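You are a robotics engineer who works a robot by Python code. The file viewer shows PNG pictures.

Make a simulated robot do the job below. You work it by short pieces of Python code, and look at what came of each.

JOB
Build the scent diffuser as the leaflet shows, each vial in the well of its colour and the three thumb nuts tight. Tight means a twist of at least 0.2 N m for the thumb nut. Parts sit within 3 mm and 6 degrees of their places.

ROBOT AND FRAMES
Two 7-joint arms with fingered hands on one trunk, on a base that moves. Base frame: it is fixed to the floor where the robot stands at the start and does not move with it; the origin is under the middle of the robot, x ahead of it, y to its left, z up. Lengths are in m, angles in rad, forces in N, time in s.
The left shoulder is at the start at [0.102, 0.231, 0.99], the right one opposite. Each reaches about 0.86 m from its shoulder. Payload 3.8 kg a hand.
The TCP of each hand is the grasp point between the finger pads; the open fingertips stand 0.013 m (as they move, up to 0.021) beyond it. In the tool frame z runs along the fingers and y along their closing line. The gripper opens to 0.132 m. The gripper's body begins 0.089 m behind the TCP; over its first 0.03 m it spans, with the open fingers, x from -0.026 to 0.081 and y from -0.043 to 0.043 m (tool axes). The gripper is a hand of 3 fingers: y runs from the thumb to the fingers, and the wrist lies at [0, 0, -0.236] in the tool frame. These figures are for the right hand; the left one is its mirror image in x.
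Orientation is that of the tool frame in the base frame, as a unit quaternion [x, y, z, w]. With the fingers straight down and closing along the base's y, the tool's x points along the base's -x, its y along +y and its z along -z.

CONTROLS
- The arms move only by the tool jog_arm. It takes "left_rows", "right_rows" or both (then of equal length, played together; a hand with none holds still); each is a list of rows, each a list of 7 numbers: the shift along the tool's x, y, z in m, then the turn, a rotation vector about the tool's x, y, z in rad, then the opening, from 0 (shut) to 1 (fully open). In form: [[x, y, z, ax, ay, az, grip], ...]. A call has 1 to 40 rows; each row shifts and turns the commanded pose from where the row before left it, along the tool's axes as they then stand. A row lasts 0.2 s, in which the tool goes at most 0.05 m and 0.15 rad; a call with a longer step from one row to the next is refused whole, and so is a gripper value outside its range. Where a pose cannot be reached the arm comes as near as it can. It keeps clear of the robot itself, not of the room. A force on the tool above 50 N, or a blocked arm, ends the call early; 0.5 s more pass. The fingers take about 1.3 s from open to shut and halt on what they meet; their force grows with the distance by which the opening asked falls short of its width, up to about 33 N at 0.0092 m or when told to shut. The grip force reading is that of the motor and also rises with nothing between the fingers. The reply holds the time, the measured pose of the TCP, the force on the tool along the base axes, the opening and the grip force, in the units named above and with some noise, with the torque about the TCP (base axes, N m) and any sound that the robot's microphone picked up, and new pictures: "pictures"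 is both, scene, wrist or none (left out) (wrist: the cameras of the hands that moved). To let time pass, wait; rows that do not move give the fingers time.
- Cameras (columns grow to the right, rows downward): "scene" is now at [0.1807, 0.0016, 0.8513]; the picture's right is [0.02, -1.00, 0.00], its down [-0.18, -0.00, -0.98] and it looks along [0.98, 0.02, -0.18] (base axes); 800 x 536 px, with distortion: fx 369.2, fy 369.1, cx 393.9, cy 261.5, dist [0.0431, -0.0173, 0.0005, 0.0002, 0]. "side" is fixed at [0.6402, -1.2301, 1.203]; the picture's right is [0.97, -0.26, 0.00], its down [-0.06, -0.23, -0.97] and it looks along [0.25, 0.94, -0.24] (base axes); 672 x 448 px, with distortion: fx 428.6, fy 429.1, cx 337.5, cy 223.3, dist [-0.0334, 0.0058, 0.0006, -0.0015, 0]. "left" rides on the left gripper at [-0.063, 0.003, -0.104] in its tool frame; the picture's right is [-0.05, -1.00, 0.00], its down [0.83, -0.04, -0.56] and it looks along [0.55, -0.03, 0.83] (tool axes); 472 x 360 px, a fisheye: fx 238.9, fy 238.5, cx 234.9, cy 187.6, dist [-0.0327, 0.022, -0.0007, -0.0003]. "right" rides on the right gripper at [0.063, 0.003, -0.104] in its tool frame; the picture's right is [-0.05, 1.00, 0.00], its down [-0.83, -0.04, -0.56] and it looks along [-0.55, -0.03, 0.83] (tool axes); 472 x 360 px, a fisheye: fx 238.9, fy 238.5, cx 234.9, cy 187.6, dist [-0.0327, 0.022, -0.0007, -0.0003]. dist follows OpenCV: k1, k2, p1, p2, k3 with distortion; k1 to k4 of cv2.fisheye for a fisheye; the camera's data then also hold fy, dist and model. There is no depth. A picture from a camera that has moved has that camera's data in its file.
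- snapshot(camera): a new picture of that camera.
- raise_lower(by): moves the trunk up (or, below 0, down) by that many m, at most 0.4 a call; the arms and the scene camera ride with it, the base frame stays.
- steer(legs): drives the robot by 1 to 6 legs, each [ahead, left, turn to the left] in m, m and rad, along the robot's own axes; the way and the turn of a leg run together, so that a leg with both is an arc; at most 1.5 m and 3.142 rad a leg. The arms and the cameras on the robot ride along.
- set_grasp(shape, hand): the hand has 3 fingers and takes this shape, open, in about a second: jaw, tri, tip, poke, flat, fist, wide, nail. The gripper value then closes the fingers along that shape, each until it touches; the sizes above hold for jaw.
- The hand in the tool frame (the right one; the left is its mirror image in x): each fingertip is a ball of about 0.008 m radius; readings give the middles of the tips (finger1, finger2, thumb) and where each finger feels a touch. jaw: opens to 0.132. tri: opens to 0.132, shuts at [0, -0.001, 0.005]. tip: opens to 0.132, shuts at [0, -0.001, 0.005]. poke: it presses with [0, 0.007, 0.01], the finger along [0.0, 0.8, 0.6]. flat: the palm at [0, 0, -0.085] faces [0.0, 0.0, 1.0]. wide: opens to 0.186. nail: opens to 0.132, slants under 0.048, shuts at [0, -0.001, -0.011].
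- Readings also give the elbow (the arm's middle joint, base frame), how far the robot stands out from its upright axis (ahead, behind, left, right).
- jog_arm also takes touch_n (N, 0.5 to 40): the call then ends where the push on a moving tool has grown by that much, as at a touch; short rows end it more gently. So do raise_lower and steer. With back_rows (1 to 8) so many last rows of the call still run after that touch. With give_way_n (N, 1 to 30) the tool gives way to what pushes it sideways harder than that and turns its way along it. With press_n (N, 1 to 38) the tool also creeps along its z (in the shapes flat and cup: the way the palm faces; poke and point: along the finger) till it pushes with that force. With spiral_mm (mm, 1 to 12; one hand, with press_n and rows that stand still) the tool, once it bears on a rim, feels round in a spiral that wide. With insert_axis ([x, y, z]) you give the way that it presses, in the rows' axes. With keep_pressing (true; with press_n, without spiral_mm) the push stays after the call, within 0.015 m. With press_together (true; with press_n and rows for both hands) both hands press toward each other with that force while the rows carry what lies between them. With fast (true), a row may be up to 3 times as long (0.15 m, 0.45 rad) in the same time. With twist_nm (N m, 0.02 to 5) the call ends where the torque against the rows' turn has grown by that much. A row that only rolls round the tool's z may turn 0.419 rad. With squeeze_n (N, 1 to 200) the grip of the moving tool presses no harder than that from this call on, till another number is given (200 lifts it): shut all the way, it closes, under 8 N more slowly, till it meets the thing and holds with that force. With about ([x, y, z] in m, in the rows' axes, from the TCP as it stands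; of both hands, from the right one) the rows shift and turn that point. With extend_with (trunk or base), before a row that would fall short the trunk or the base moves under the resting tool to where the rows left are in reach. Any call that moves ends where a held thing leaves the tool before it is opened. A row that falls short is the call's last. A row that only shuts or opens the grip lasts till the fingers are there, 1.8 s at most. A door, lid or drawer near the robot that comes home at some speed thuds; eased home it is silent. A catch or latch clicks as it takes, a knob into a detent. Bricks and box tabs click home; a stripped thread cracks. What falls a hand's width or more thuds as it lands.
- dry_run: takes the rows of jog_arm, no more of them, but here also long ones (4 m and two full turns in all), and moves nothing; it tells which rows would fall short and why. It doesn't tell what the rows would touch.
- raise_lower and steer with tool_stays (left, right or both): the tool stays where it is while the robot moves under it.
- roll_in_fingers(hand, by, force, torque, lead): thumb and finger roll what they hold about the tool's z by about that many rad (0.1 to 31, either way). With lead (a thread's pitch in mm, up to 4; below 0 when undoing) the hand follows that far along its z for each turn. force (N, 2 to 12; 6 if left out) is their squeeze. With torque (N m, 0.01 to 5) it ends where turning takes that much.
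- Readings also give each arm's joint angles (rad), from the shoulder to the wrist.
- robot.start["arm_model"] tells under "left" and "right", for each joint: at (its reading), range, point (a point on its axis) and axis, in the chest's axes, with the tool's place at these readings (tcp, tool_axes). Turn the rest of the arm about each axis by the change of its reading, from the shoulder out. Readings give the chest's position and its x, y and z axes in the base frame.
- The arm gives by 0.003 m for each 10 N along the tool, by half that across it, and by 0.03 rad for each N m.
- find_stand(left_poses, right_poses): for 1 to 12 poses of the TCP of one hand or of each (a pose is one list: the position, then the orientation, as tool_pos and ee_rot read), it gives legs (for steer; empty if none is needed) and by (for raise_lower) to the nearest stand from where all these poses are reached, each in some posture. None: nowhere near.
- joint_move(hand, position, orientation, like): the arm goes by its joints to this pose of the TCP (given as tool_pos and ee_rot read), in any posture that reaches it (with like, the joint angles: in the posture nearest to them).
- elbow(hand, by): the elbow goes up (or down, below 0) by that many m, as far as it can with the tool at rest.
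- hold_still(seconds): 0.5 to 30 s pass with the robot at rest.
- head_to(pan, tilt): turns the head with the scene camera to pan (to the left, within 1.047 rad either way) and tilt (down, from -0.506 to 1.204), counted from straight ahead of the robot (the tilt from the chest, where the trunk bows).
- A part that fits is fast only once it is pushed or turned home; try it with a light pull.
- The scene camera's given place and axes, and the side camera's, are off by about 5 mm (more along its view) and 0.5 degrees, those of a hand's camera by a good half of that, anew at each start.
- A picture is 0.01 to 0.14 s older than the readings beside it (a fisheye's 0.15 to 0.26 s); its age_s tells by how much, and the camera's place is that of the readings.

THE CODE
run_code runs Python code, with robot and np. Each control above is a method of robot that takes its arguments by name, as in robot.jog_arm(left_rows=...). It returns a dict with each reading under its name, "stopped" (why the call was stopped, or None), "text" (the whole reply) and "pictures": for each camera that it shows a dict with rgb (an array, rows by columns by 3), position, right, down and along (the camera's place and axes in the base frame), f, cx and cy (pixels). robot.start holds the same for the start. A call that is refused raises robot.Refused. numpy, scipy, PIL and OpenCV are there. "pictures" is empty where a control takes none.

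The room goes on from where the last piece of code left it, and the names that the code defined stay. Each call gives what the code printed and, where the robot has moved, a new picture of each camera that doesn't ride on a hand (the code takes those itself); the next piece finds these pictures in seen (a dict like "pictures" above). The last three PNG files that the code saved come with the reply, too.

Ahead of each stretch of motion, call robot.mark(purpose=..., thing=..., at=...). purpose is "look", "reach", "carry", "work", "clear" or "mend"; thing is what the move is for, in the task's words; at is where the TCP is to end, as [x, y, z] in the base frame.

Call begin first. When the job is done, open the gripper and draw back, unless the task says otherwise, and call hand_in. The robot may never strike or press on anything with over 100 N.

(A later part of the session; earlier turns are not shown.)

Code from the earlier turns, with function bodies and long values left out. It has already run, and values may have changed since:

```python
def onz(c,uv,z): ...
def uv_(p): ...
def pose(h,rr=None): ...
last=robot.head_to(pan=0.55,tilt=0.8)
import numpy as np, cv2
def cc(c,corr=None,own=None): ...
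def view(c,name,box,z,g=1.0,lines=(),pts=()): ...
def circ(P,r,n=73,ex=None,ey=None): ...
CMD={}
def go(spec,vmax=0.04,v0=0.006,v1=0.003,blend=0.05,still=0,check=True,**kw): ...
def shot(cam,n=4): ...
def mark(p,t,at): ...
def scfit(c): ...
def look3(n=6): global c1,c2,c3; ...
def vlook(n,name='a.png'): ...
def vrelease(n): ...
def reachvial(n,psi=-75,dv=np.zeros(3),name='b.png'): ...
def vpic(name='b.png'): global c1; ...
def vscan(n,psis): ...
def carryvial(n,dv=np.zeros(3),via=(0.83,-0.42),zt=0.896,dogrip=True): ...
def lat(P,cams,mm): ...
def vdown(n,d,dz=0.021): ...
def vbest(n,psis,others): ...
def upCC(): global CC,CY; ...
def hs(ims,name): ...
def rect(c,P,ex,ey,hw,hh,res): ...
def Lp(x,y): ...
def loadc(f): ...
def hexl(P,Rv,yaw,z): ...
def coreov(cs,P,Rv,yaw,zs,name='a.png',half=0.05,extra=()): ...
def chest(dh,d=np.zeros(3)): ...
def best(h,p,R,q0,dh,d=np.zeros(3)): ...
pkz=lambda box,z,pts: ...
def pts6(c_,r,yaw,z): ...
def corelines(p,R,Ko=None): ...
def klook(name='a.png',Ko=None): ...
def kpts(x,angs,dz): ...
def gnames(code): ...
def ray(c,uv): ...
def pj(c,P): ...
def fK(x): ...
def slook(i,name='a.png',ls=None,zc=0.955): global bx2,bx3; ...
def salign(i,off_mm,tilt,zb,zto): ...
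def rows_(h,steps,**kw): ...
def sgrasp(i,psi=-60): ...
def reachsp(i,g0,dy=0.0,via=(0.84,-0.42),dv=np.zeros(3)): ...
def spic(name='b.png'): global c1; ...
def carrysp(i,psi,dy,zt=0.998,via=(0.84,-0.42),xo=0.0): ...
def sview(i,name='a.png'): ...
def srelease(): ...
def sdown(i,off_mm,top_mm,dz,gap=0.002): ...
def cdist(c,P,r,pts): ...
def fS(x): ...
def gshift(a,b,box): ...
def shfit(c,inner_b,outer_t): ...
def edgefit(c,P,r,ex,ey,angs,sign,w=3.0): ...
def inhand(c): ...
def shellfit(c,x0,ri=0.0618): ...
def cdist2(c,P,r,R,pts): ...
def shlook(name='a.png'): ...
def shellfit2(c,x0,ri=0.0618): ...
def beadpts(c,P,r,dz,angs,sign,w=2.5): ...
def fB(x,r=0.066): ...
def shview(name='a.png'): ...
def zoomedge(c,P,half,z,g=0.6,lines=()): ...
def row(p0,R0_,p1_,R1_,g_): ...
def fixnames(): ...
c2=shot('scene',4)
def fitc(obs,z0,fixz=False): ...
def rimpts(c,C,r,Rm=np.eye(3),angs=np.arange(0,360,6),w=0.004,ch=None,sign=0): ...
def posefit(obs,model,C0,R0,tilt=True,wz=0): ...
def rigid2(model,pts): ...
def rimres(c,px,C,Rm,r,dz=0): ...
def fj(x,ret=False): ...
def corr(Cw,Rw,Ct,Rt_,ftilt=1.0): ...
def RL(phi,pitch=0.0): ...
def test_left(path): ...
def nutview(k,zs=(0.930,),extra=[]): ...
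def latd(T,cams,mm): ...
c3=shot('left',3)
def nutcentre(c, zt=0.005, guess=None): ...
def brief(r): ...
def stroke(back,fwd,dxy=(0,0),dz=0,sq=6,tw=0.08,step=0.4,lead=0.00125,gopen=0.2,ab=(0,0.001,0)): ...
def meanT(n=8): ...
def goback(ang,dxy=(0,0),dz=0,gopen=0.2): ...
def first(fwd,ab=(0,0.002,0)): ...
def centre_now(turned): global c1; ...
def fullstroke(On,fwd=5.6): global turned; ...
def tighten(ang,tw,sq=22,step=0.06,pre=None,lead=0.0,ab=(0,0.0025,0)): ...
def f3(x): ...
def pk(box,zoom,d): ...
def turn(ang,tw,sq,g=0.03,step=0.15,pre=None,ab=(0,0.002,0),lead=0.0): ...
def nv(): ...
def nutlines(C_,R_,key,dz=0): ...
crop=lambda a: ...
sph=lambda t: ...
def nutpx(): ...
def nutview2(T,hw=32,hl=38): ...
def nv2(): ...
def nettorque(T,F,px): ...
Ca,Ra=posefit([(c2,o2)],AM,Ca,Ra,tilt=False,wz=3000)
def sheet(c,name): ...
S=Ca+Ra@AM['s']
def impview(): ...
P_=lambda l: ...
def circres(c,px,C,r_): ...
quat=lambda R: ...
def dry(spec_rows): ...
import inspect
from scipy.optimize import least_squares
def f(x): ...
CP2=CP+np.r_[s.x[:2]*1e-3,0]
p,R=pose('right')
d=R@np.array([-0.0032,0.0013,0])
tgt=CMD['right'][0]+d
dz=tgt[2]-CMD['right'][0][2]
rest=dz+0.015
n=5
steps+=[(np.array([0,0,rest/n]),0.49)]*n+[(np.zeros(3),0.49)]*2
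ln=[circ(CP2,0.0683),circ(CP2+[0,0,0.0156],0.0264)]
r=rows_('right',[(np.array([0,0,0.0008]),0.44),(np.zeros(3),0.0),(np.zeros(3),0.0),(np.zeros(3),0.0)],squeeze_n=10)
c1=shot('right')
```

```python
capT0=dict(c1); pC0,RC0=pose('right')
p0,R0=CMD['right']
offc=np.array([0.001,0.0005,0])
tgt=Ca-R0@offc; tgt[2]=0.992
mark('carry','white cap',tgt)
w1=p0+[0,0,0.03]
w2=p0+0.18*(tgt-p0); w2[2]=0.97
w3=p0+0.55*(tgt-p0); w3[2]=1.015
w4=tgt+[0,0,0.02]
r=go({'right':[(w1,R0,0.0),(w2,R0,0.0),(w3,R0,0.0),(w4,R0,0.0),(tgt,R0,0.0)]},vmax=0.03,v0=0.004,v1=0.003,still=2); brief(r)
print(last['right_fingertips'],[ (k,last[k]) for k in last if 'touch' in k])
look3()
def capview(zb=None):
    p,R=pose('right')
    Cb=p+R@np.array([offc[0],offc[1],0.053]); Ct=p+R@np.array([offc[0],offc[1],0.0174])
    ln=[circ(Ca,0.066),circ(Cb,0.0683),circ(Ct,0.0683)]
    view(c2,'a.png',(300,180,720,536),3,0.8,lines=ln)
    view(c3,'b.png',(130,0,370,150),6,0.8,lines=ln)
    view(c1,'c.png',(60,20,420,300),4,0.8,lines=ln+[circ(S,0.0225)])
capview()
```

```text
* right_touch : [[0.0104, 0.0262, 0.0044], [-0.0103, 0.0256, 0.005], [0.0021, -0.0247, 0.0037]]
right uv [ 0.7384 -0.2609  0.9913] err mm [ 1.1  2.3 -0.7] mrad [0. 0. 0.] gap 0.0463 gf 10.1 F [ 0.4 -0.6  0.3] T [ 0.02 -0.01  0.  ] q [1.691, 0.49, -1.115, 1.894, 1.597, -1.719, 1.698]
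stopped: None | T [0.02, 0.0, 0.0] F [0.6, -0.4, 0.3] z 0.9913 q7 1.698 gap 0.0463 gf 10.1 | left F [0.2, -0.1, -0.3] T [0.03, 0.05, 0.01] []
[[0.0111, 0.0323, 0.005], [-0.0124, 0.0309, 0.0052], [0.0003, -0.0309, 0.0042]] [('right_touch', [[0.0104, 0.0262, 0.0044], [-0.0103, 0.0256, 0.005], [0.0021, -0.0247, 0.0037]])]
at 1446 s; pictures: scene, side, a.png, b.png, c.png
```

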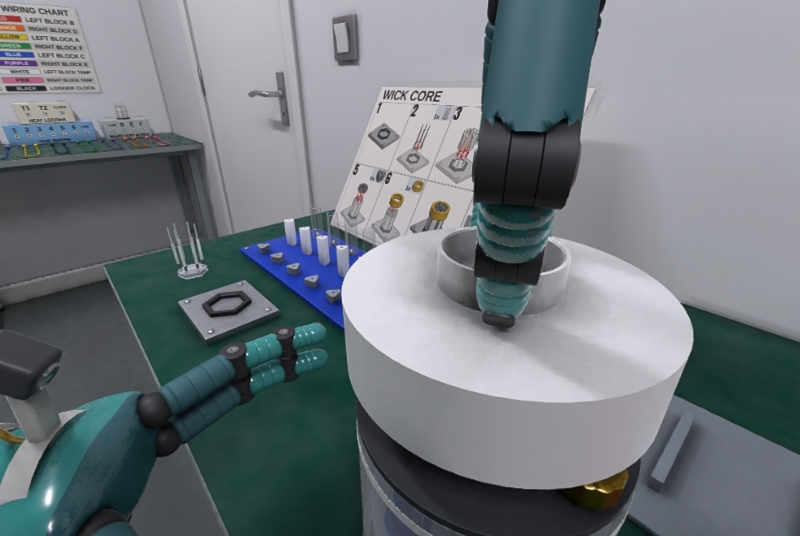

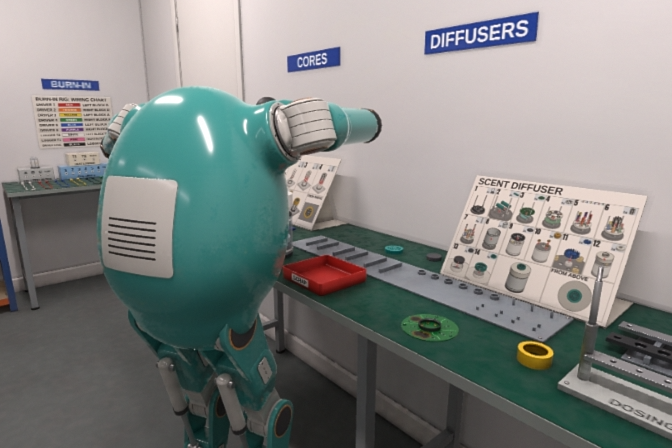

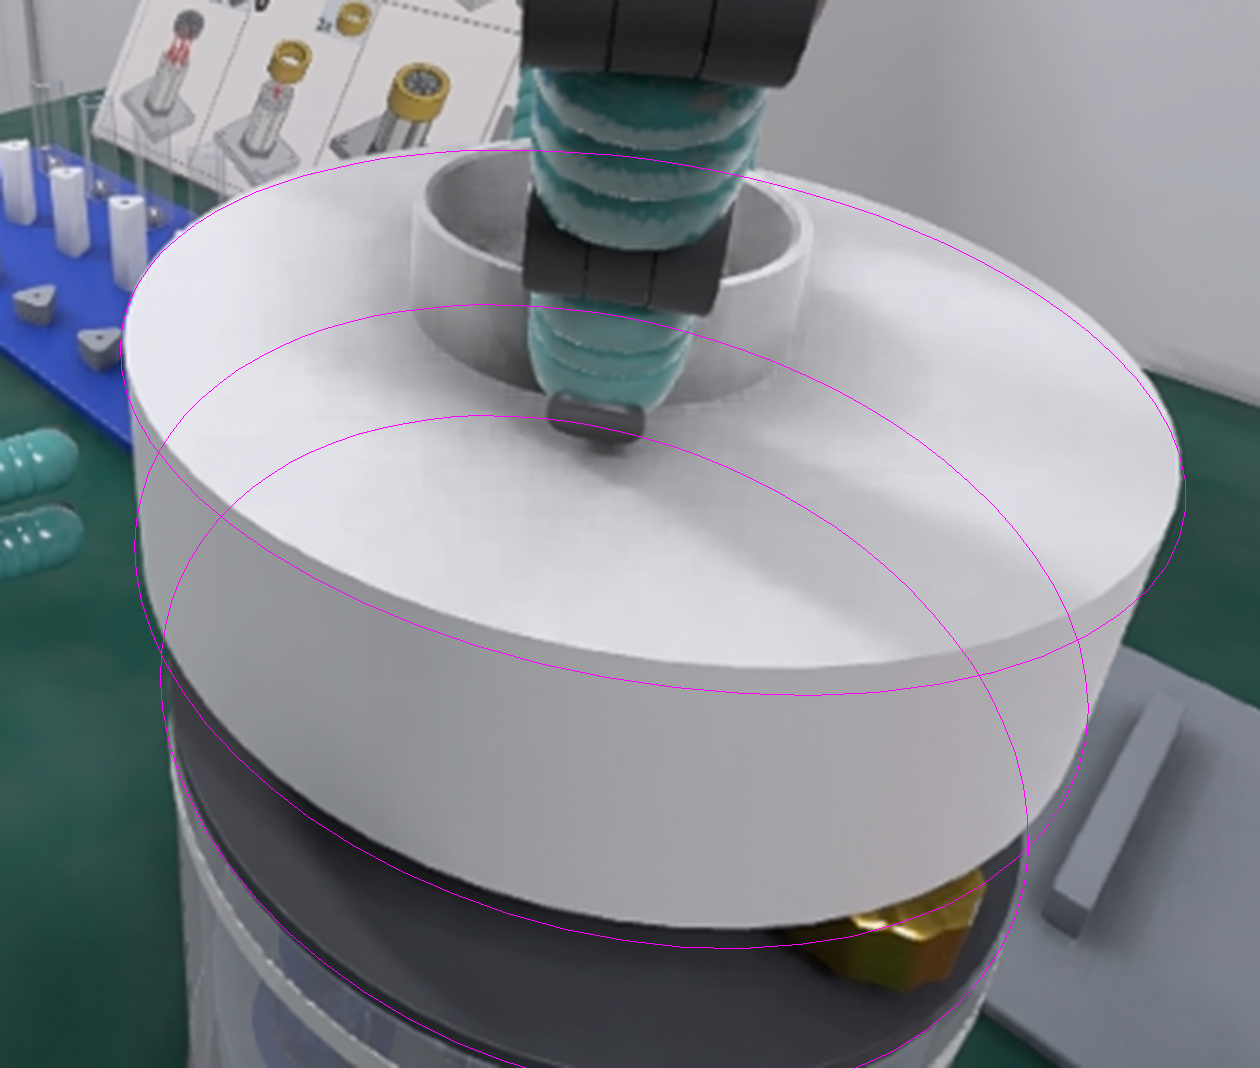

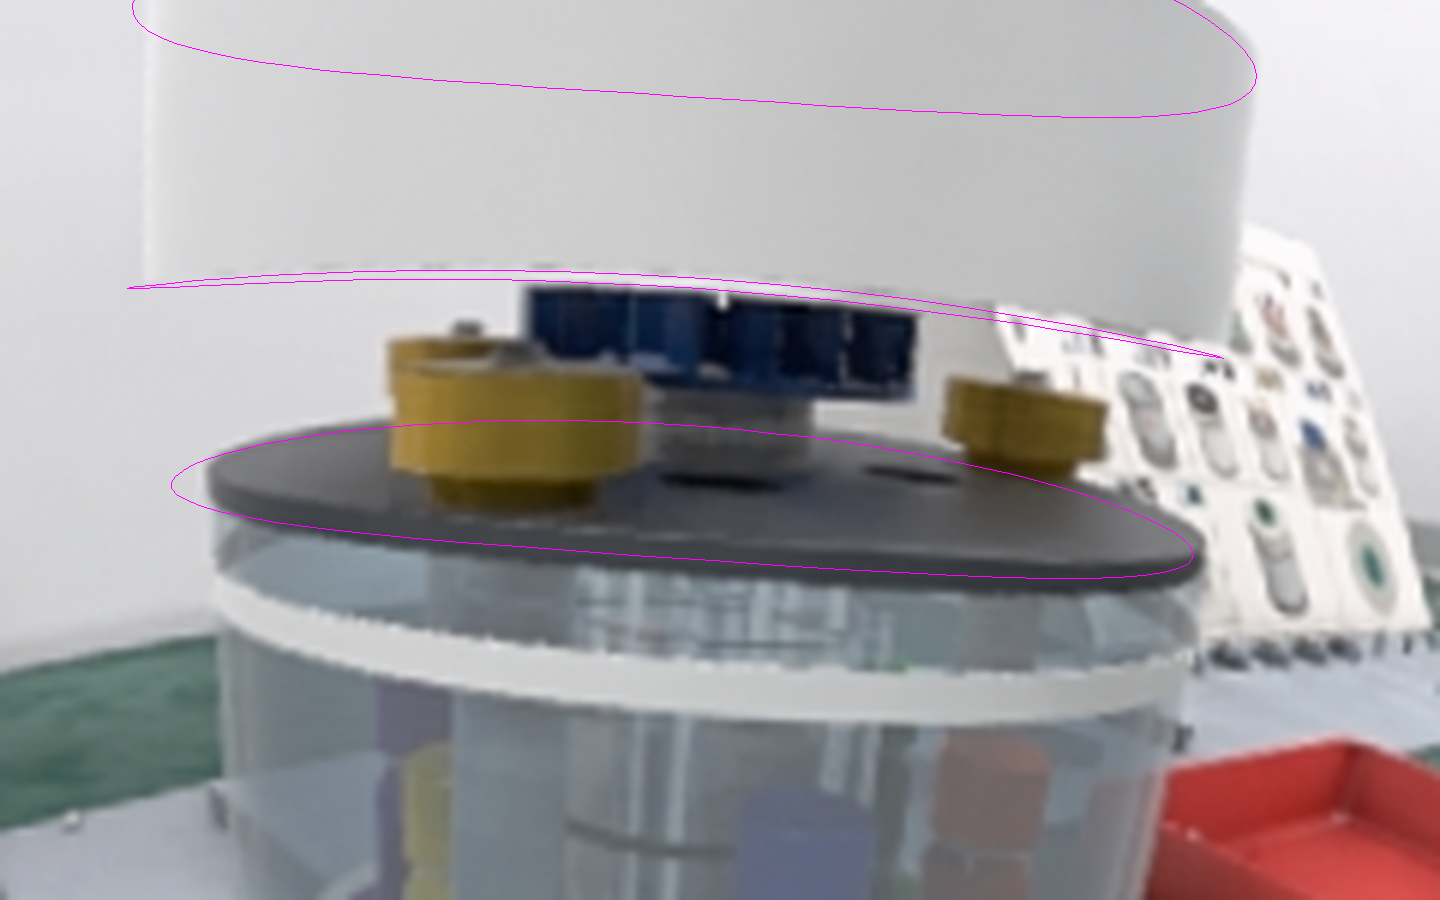

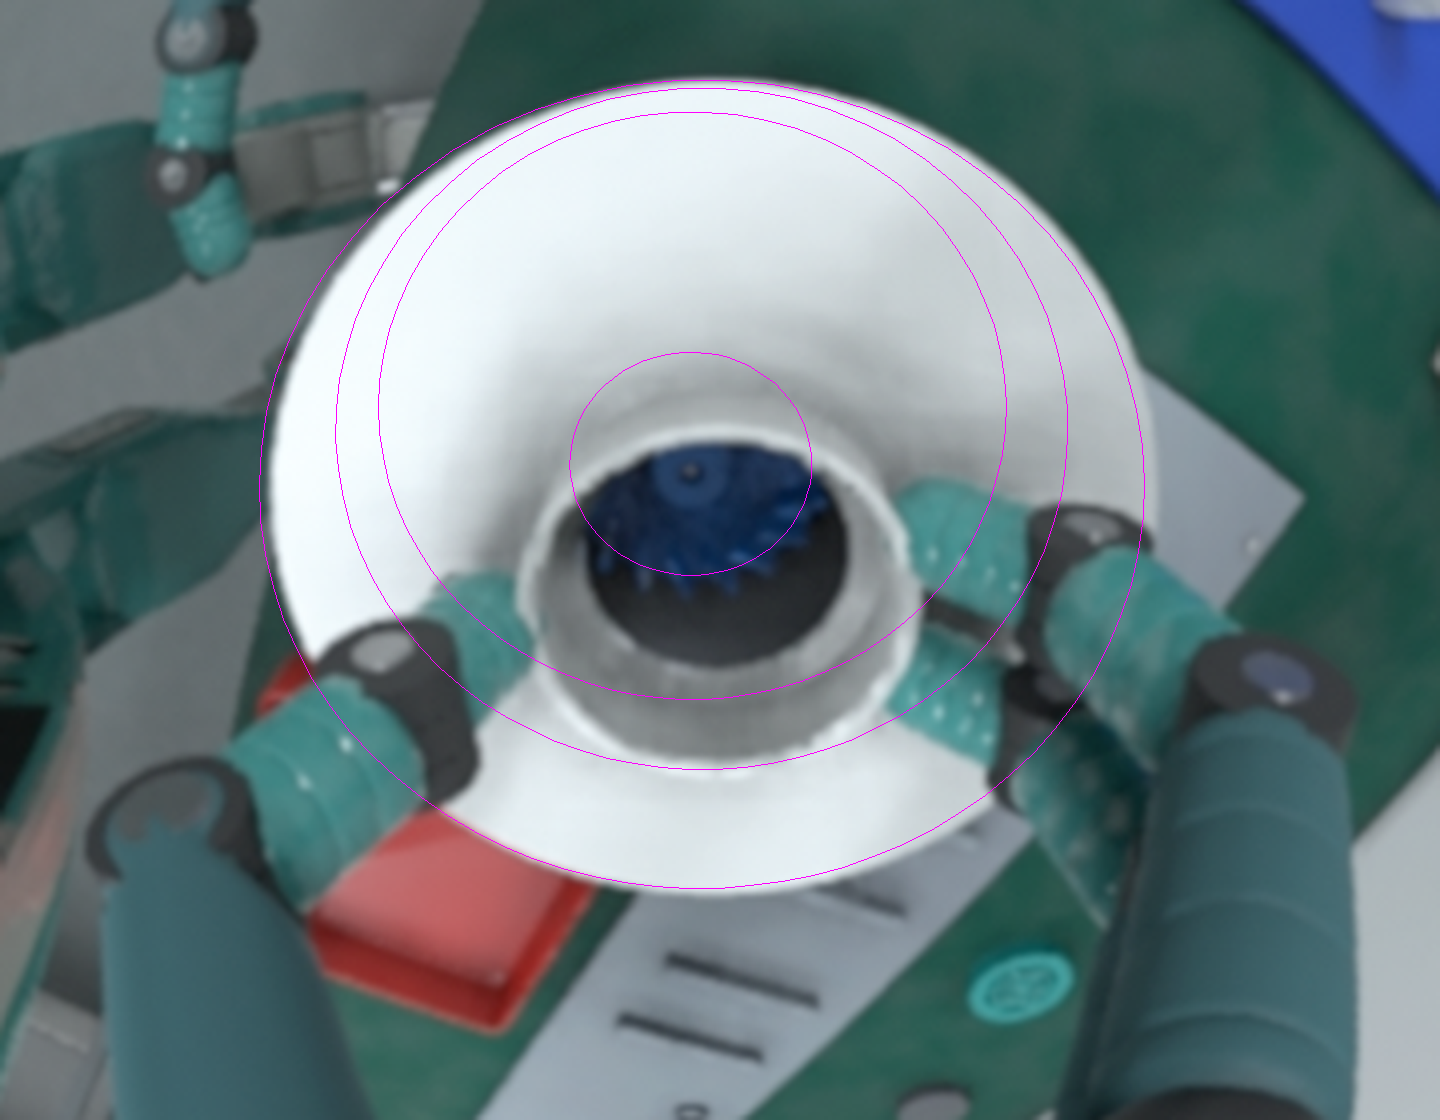

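```python
p,R=pose('right')
# hand camera: cap and hub
def f(x):
    C=p+R@np.array([x[0],x[1],x[2]])*1e-3
    Q=pj(c1,circ(C,0.0686,721))
    return np.array([Q[:,0].min(),Q[:,0].max(),Q[:,1].min(),Q[:,1].max()])-(np.array([270,1160,79,894])/4+[60,60,20,20])
s=least_squares(f,[0,0,17.4]); print('cap in tool',s.x.round(2),s.fun.round(2))
capt=s.x*1e-3
hub=onz(cc(c1),np.array([690/4+60,471/4+20]),S[2]).ravel(); print('hub',uv_(hub).round(4),'S',uv_(S).round(4),'hub in tool',(R.T@(hub-p)).round(4))
# left camera
def ext(c,C,r_):
    Q=pj(c,circ(C,r_,721)); return np.array([Q[:,0].min(),Q[:,0].max()])
d=Ca-np.array(c3['position']); d[2]=0; d/=np.linalg.norm(d); nL=np.array([d[1],-d[0],0])
for nm,z,e in (('cap',p[2]-0.053,[147,1224]),('deck',0.9115,[205,1206])):
    s=least_squares(lambda x:ext(c3,np.r_[Ca[:2],z]+nL*x[0]*1e-3,x[1]*1e-3)-(np.array(e)/6+130),[0,66]); print('left',nm,s.x.round(2))
print('nL in tool',(R.T@nL).round(2))
view(c2,'a.png',(330,280,430,500),6,0.8); view(c2,'b.png',(590,300,710,536),6,0.8)
```

```text
cap in tool [ 0.32  3.05 16.59] [-0.19  0.19  0.17 -0.24]
hub [ 0.7378 -0.2627  0.9325] S [ 0.7373 -0.262   0.9325] hub in tool [-0.0013 -0.0016  0.0588]
left cap [-1.02 67.31]
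left deck [ 3.49 64.86]
nL in tool [-0.38 -0.93 -0.  ]
at 1446 s; pictures: a.png, b.png
```

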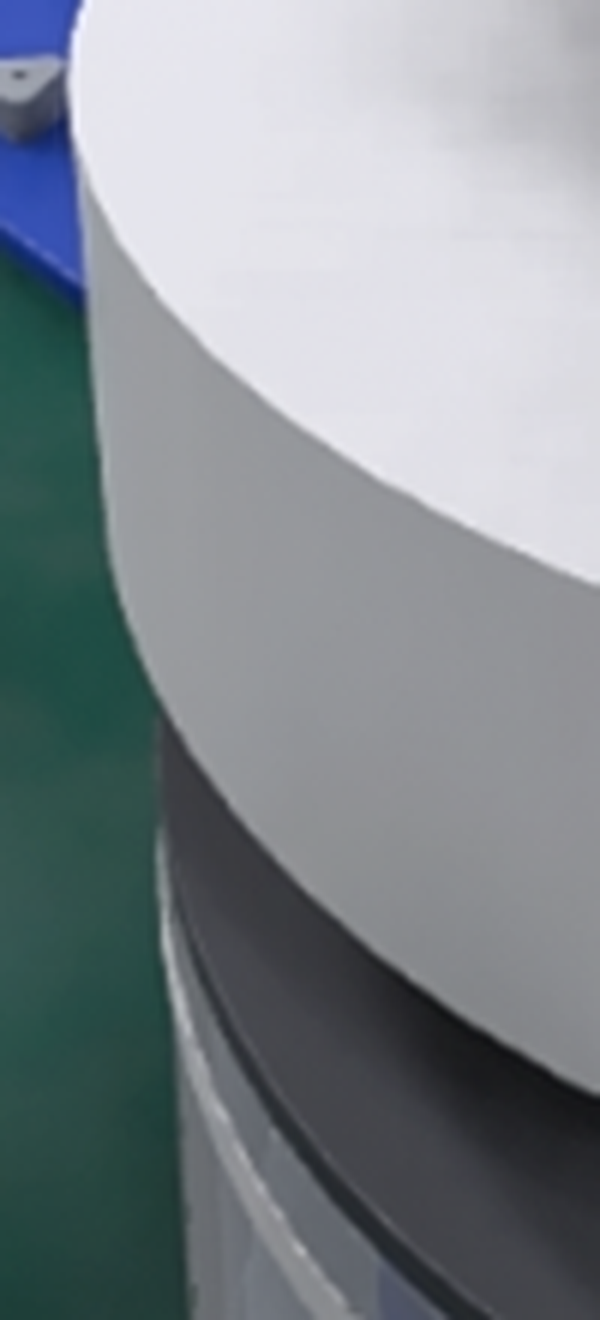

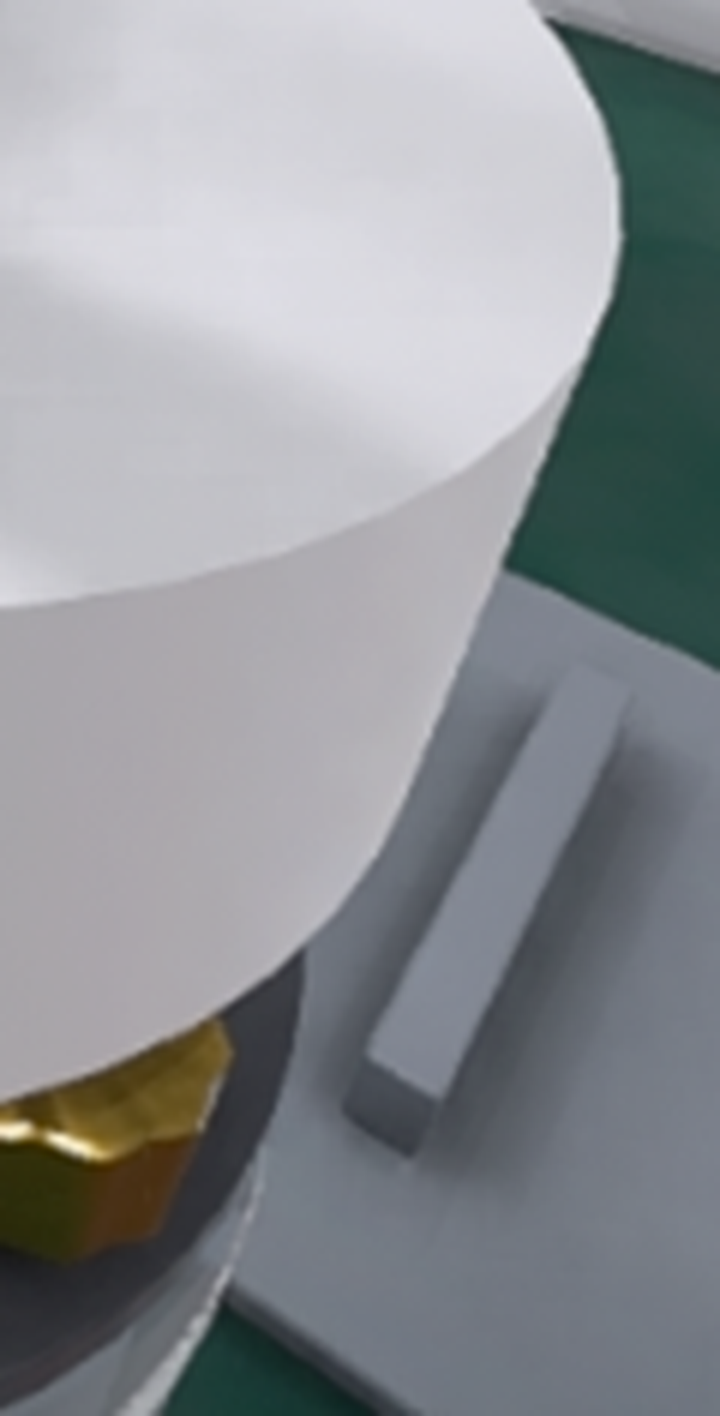

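```python
def azr(c,px):
    P=onz(cc(c),np.array(px,float),0.5).ravel()-np.array(c['position']); return np.arctan2(P[1],P[0])
def silh(c,pl,pr,r_=None):
    a,b=azr(c,pl),azr(c,pr); return (a+b)/2,(a-b)/2
D=np.linalg.norm((Ca-np.array(c2['position']))[:2])
for nm,pl,pr in (('cap',(100/6+330,450/6+280),(460/6+590,665/6+300)),('cap2',(88/6+330,280/6+280),(555/6+590,440/6+300)),('deck',(160/6+330,780/6+280),(304/6+590,970/6+300))):
    m,hw=silh(c2,pl,pr); a0=np.arctan2(*(Ca-np.array(c2['position']))[[1,0]])
    print(nm,'left offset mm',((m-a0)*D*1e3).round(2),'radius',(np.sin(hw)*D*1e3).round(2))
d=Ca-np.array(c2['position']); d[2]=0; d/=np.linalg.norm(d); nS=np.array([-d[1],d[0],0]); print('left dir in tool',(R.T@nS).round(2))
```

```text
cap left offset mm 0.46 radius 64.91
cap2 left offset mm 0.49 radius 64.84
deck left offset mm -0.5 radius 62.99
left dir in tool [1. 0. 0.]
at 1446 s; pictures: none, as the robot has not moved
```

```python
p,R=pose('right'); offc=np.array([0.0003,0.003,0])
d=R@np.array([-0.0011,-0.0045,0]); d[2]=0
mark('carry','white cap',CMD['right'][0]+d+[0,0,-0.035])
steps=[(d/2+np.array([0,0,-0.002]),0.0)]*2+[(np.array([0,0,-0.0035]),0.0)]*4+[(np.zeros(3),0.0)]*2
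r=rows_('right',steps,touch_n=2.5); brief(r)
look3(); capview()
```

```text
* right_touch : [[0.009, 0.0259, 0.0046], [-0.0102, 0.0247, 0.0053], [0.0023, -0.0255, 0.0044]]
right uv [ 0.7346 -0.2636  0.9743] err mm [0.6 2.8 0.3] mrad [-0.  3.  0.] gap 0.0463 gf 10.4 F [-0.4 -0.1 -1.5] T [-0.02  0.02  0.  ] q [1.663, 0.485, -1.141, 1.915, 1.562, -1.7, 1.712]
stopped: None | T [-0.03, 0.01, 0.0] F [-0.3, -0.3, -1.5] z 0.9743 q7 1.712 gap 0.0463 gf 10.4 | left F [-0.4, -0.2, 0.2] T [0.0, -0.03, 0.0] []
at 1448 s; pictures: scene, side, a.png, b.png, c.png
```

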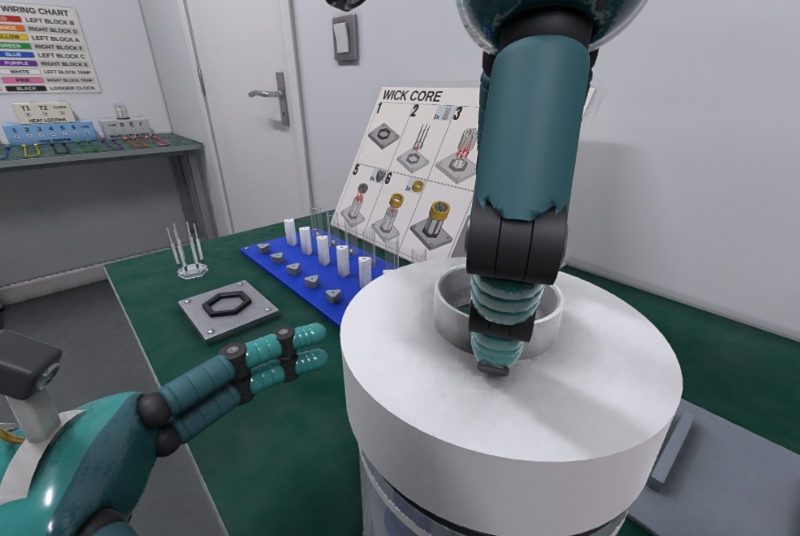

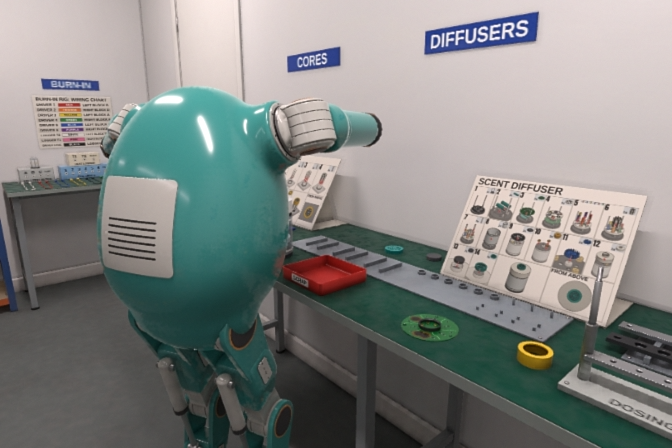

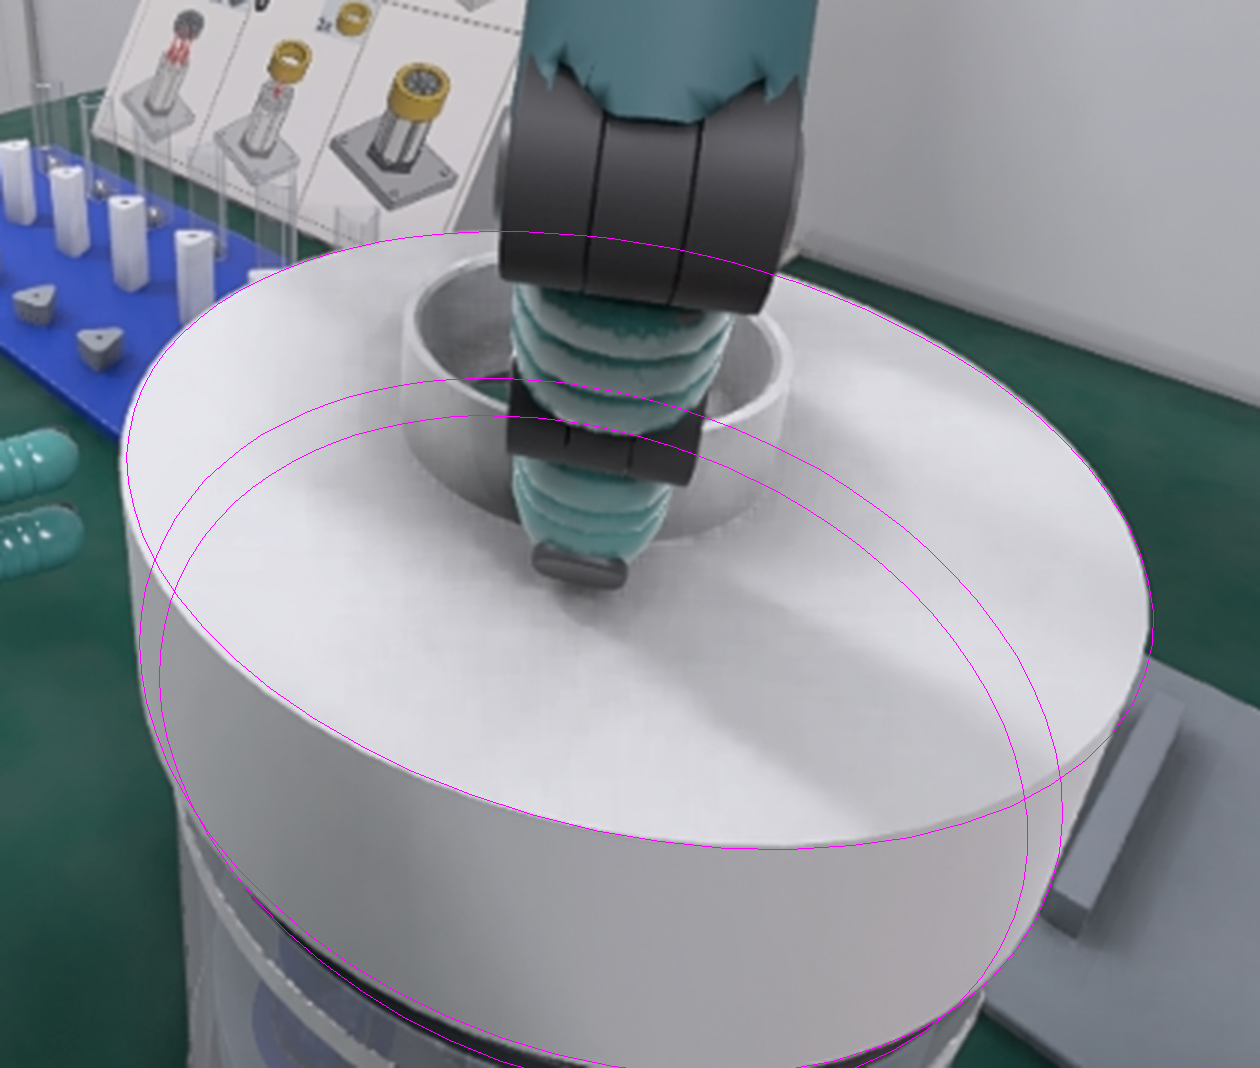

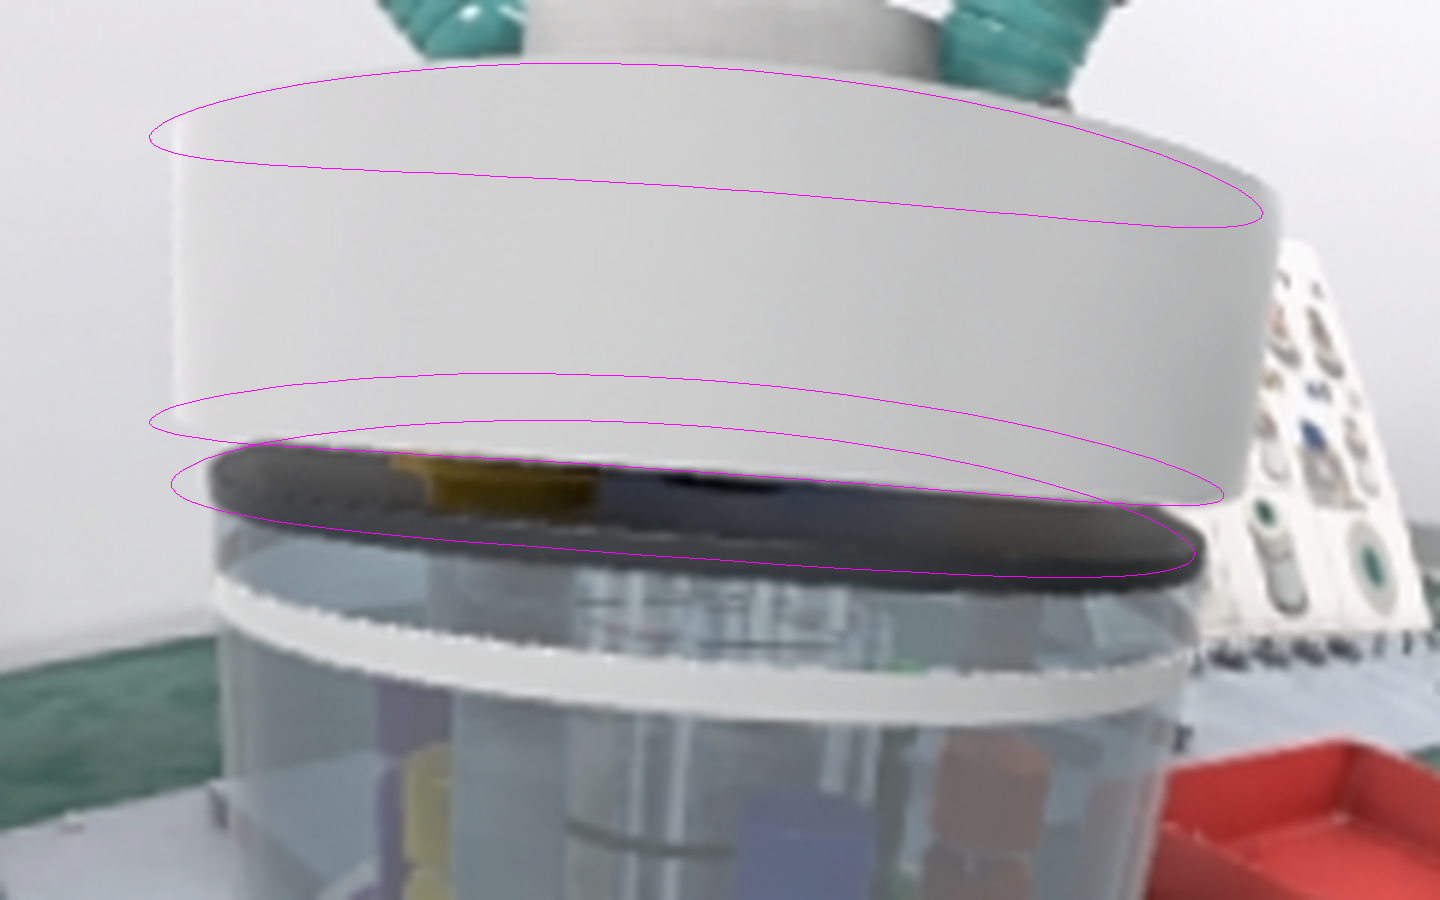

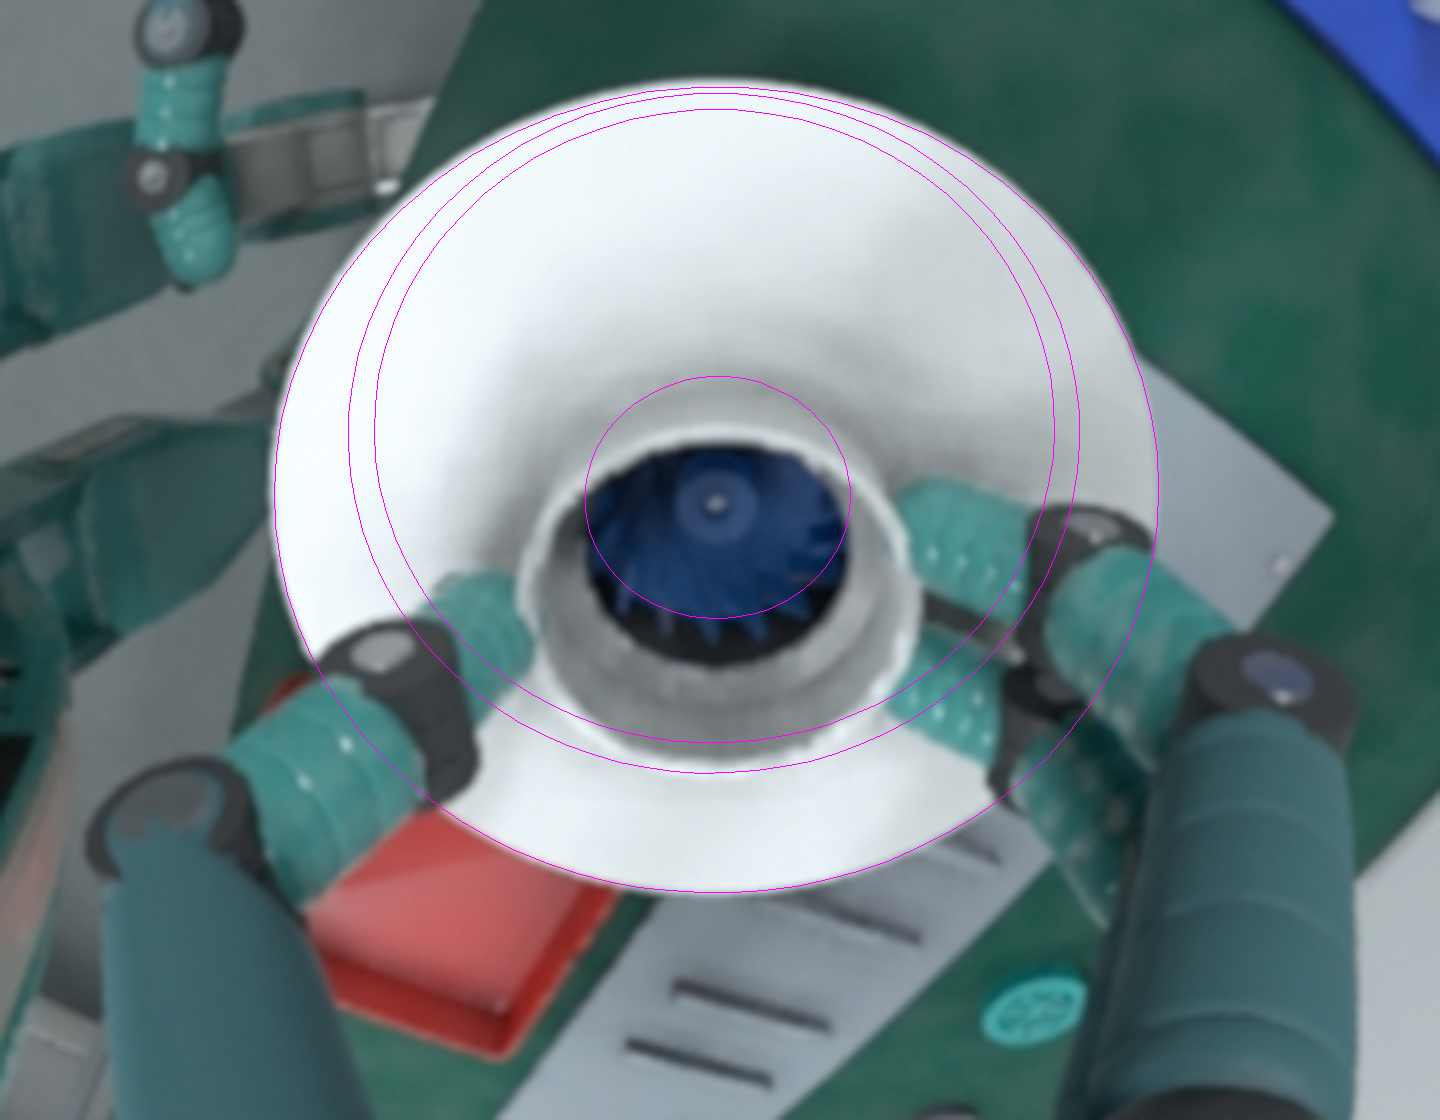

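```python
p,R=pose('right')
for nm,z,e in (('cap',p[2]-0.053,[172,1244]),('deck',0.9115,[205,1206])):
    s=least_squares(lambda x:ext(c3,np.r_[Ca[:2],z]+nL*x[0]*1e-3,x[1]*1e-3)-(np.array(e)/6+130),[0,66]); print('left',nm,s.x.round(2))
view(c2,'a.png',(330,330,430,536),6,0.8); view(c2,'b.png',(590,340,710,536),6,0.8)
a=view(c3,None,(150,50,190,110),16,1.3); b=view(c3,None,(310,60,350,120),16,0.8)
hs([a,b],'c.png') if 'name' not in inspect.signature(hs).parameters else None
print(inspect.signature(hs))
```

```text
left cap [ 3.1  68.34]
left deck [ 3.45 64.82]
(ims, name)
at 1448 s; pictures: a.png, b.png
```

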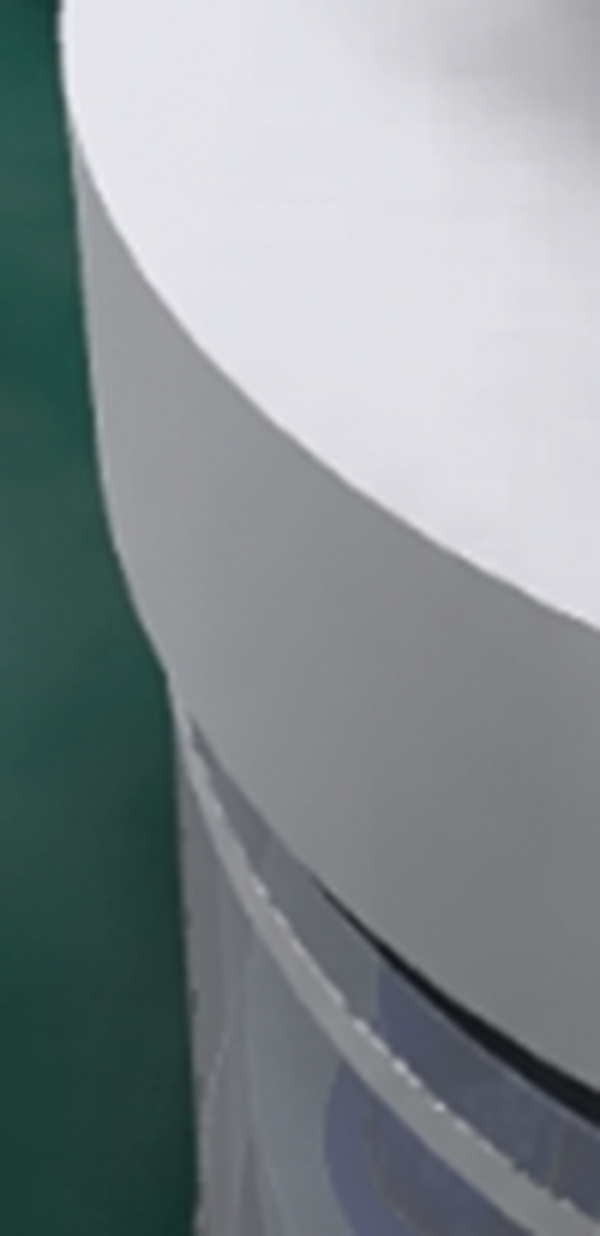

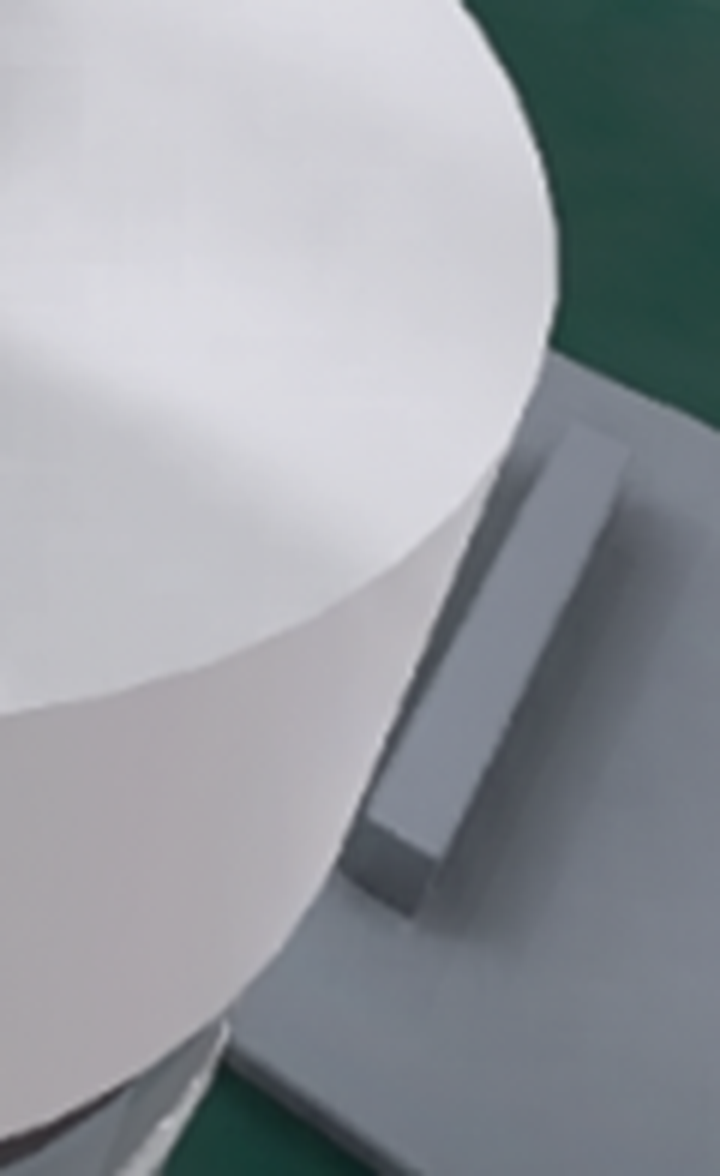

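```python
for nm,pl,pr in (('cap',(92/6+330,400/6+330),(385/6+590,740/6+340)),('cap2',(80/6+330,240/6+330),(470/6+590,535/6+340))):
    m,hw=silh(c2,pl,pr); a0=np.arctan2(*(Ca-np.array(c2['position']))[[1,0]])
    print(nm,'left offset mm',((m-a0)*D*1e3).round(2),'radius',(np.sin(hw)*D*1e3).round(2))
print(c2['position'],D)
```

```text
cap left offset mm 0.1 radius 67.1
cap2 left offset mm 0.21 radius 66.95
[ 0.6981 -0.0404  1.0528] 0.14239494559045898
at 1448 s; pictures: none, as the robot has not moved
```

```python
from PIL import Image
def enh(c,box,z,lo,hi):
    im=c['rgb'][box[1]:box[3],box[0]:box[2]].astype(float)
    im=np.clip((im-lo)/(hi-lo),0,1)*255
    return Image.fromarray(im.astype(np.uint8)).resize(((box[2]-box[0])*z,(box[3]-box[1])*z),Image.BICUBIC)
a=enh(c3,(145,45,185,105),16,170,245); b=enh(c3,(310,55,350,115),16,100,245)
hs([a,b],'c.png')
print(c3['rgb'][60:68,152:166].mean(axis=(0,2)).round(0))
print(c3['rgb'][72:78,332:344].mean(axis=(0,2)).round(0))
```

```text
Traceback (most recent call last):
  File "code318", line 7, in <module>
    hs([a,b],'c.png')
    ~~^^^^^^^^^^^^^^^
  File "code97", line 2, in hs
    H=max(i.shape[0] for i in ims)
  File "code97", line 2, in <genexpr>
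    H=max(i.shape[0] for i in ims)
          ^^^^^^^
AttributeError: 'Image' object has no attribute 'shape'. Did you mean: 'save'?
at 1448 s; pictures: none, as the robot has not moved
```

```python
hs([np.array(a),np.array(b)],'c.png')
print(c3['rgb'][60:68,152:166].mean(axis=(0,2)).round(0))
print(c3['rgb'][72:78,332:344].mean(axis=(0,2)).round(0))
```

```text
[209. 210. 209. 209. 208. 208. 211. 224. 223. 217. 213. 211. 209. 208.]
[154. 154. 155. 157. 160. 170. 204. 221. 190. 193. 205. 224.]
at 1448 s; pictures: c.png
```

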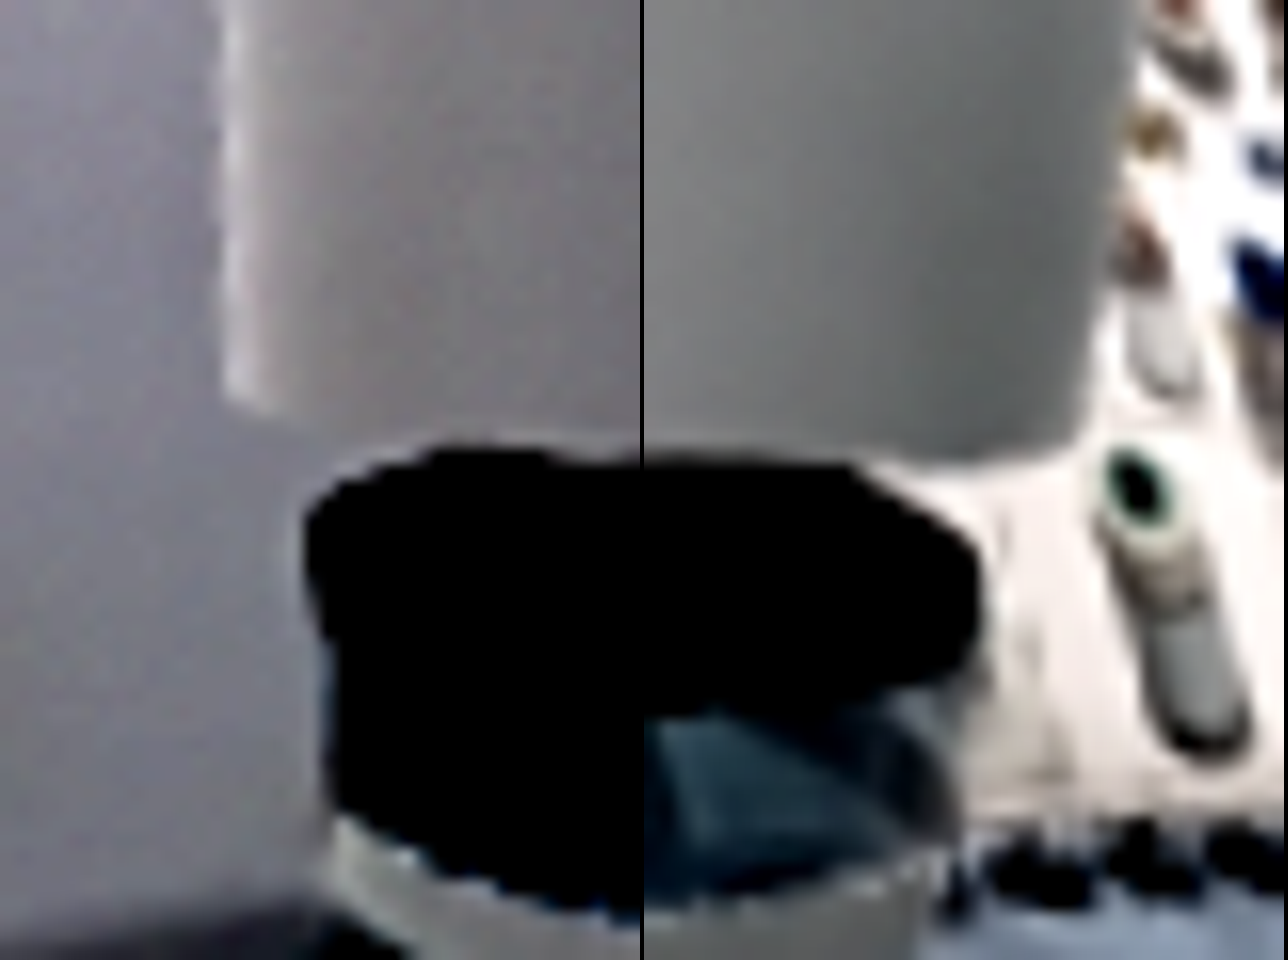

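```python
p,R=pose('right')
d=R@np.array([-0.0006,-0.0001,0]); d[2]=0
steps=[(d+np.array([0,0,-0.0015]),0.0)]+[(np.array([0,0,-0.0015]),0.0)]*14+[(np.zeros(3),0.0)]*2
r=rows_('right',steps,touch_n=3); brief(r)
look3(); capview()
```

```text
STOPPED: stopped in row 13 (right hand): the force on the tool changed by as much as was asked; the commanded pose now lies on the row's line, as far along as the tool got
  * right_touch : [[0.0099, 0.0255, 0.0054], [-0.01, 0.0246, 0.0054], [0.001, -0.0249, 0.0038]]
  * heard : snap
  * stopped in row 13 (right hand) : the force on the tool changed by as much as was asked; the commanded pose now lies on the row's line, as far along as the tool got
right uv [ 0.7368 -0.264   0.9565] err mm [2.6 3.  5. ] mrad [-1.  1.  0.] gap 0.0463 gf 9.7 F [ 2.8 -4.5  2.9] T [-0.03 -0.01  0.02] q [1.637, 0.48, -1.164, 1.916, 1.529, -1.682, 1.709]
stopped: stopped in row 13 (right hand): the force on the tool changed by as much as was asked; the commanded pose now lies on the row's line, as far along as the tool got | T [-0.02, -0.02, 0.02] F [4.5, -2.9, 2.9] z 0.9565 q7 1.709 gap 0.0463 gf 9.7 | left F [-0.7, 1.2, -0.5] T [-0.01, -0.01, 0.03] ['heard: snap']
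at 1451 s; pictures: scene, side, a.png, b.png, c.png
```

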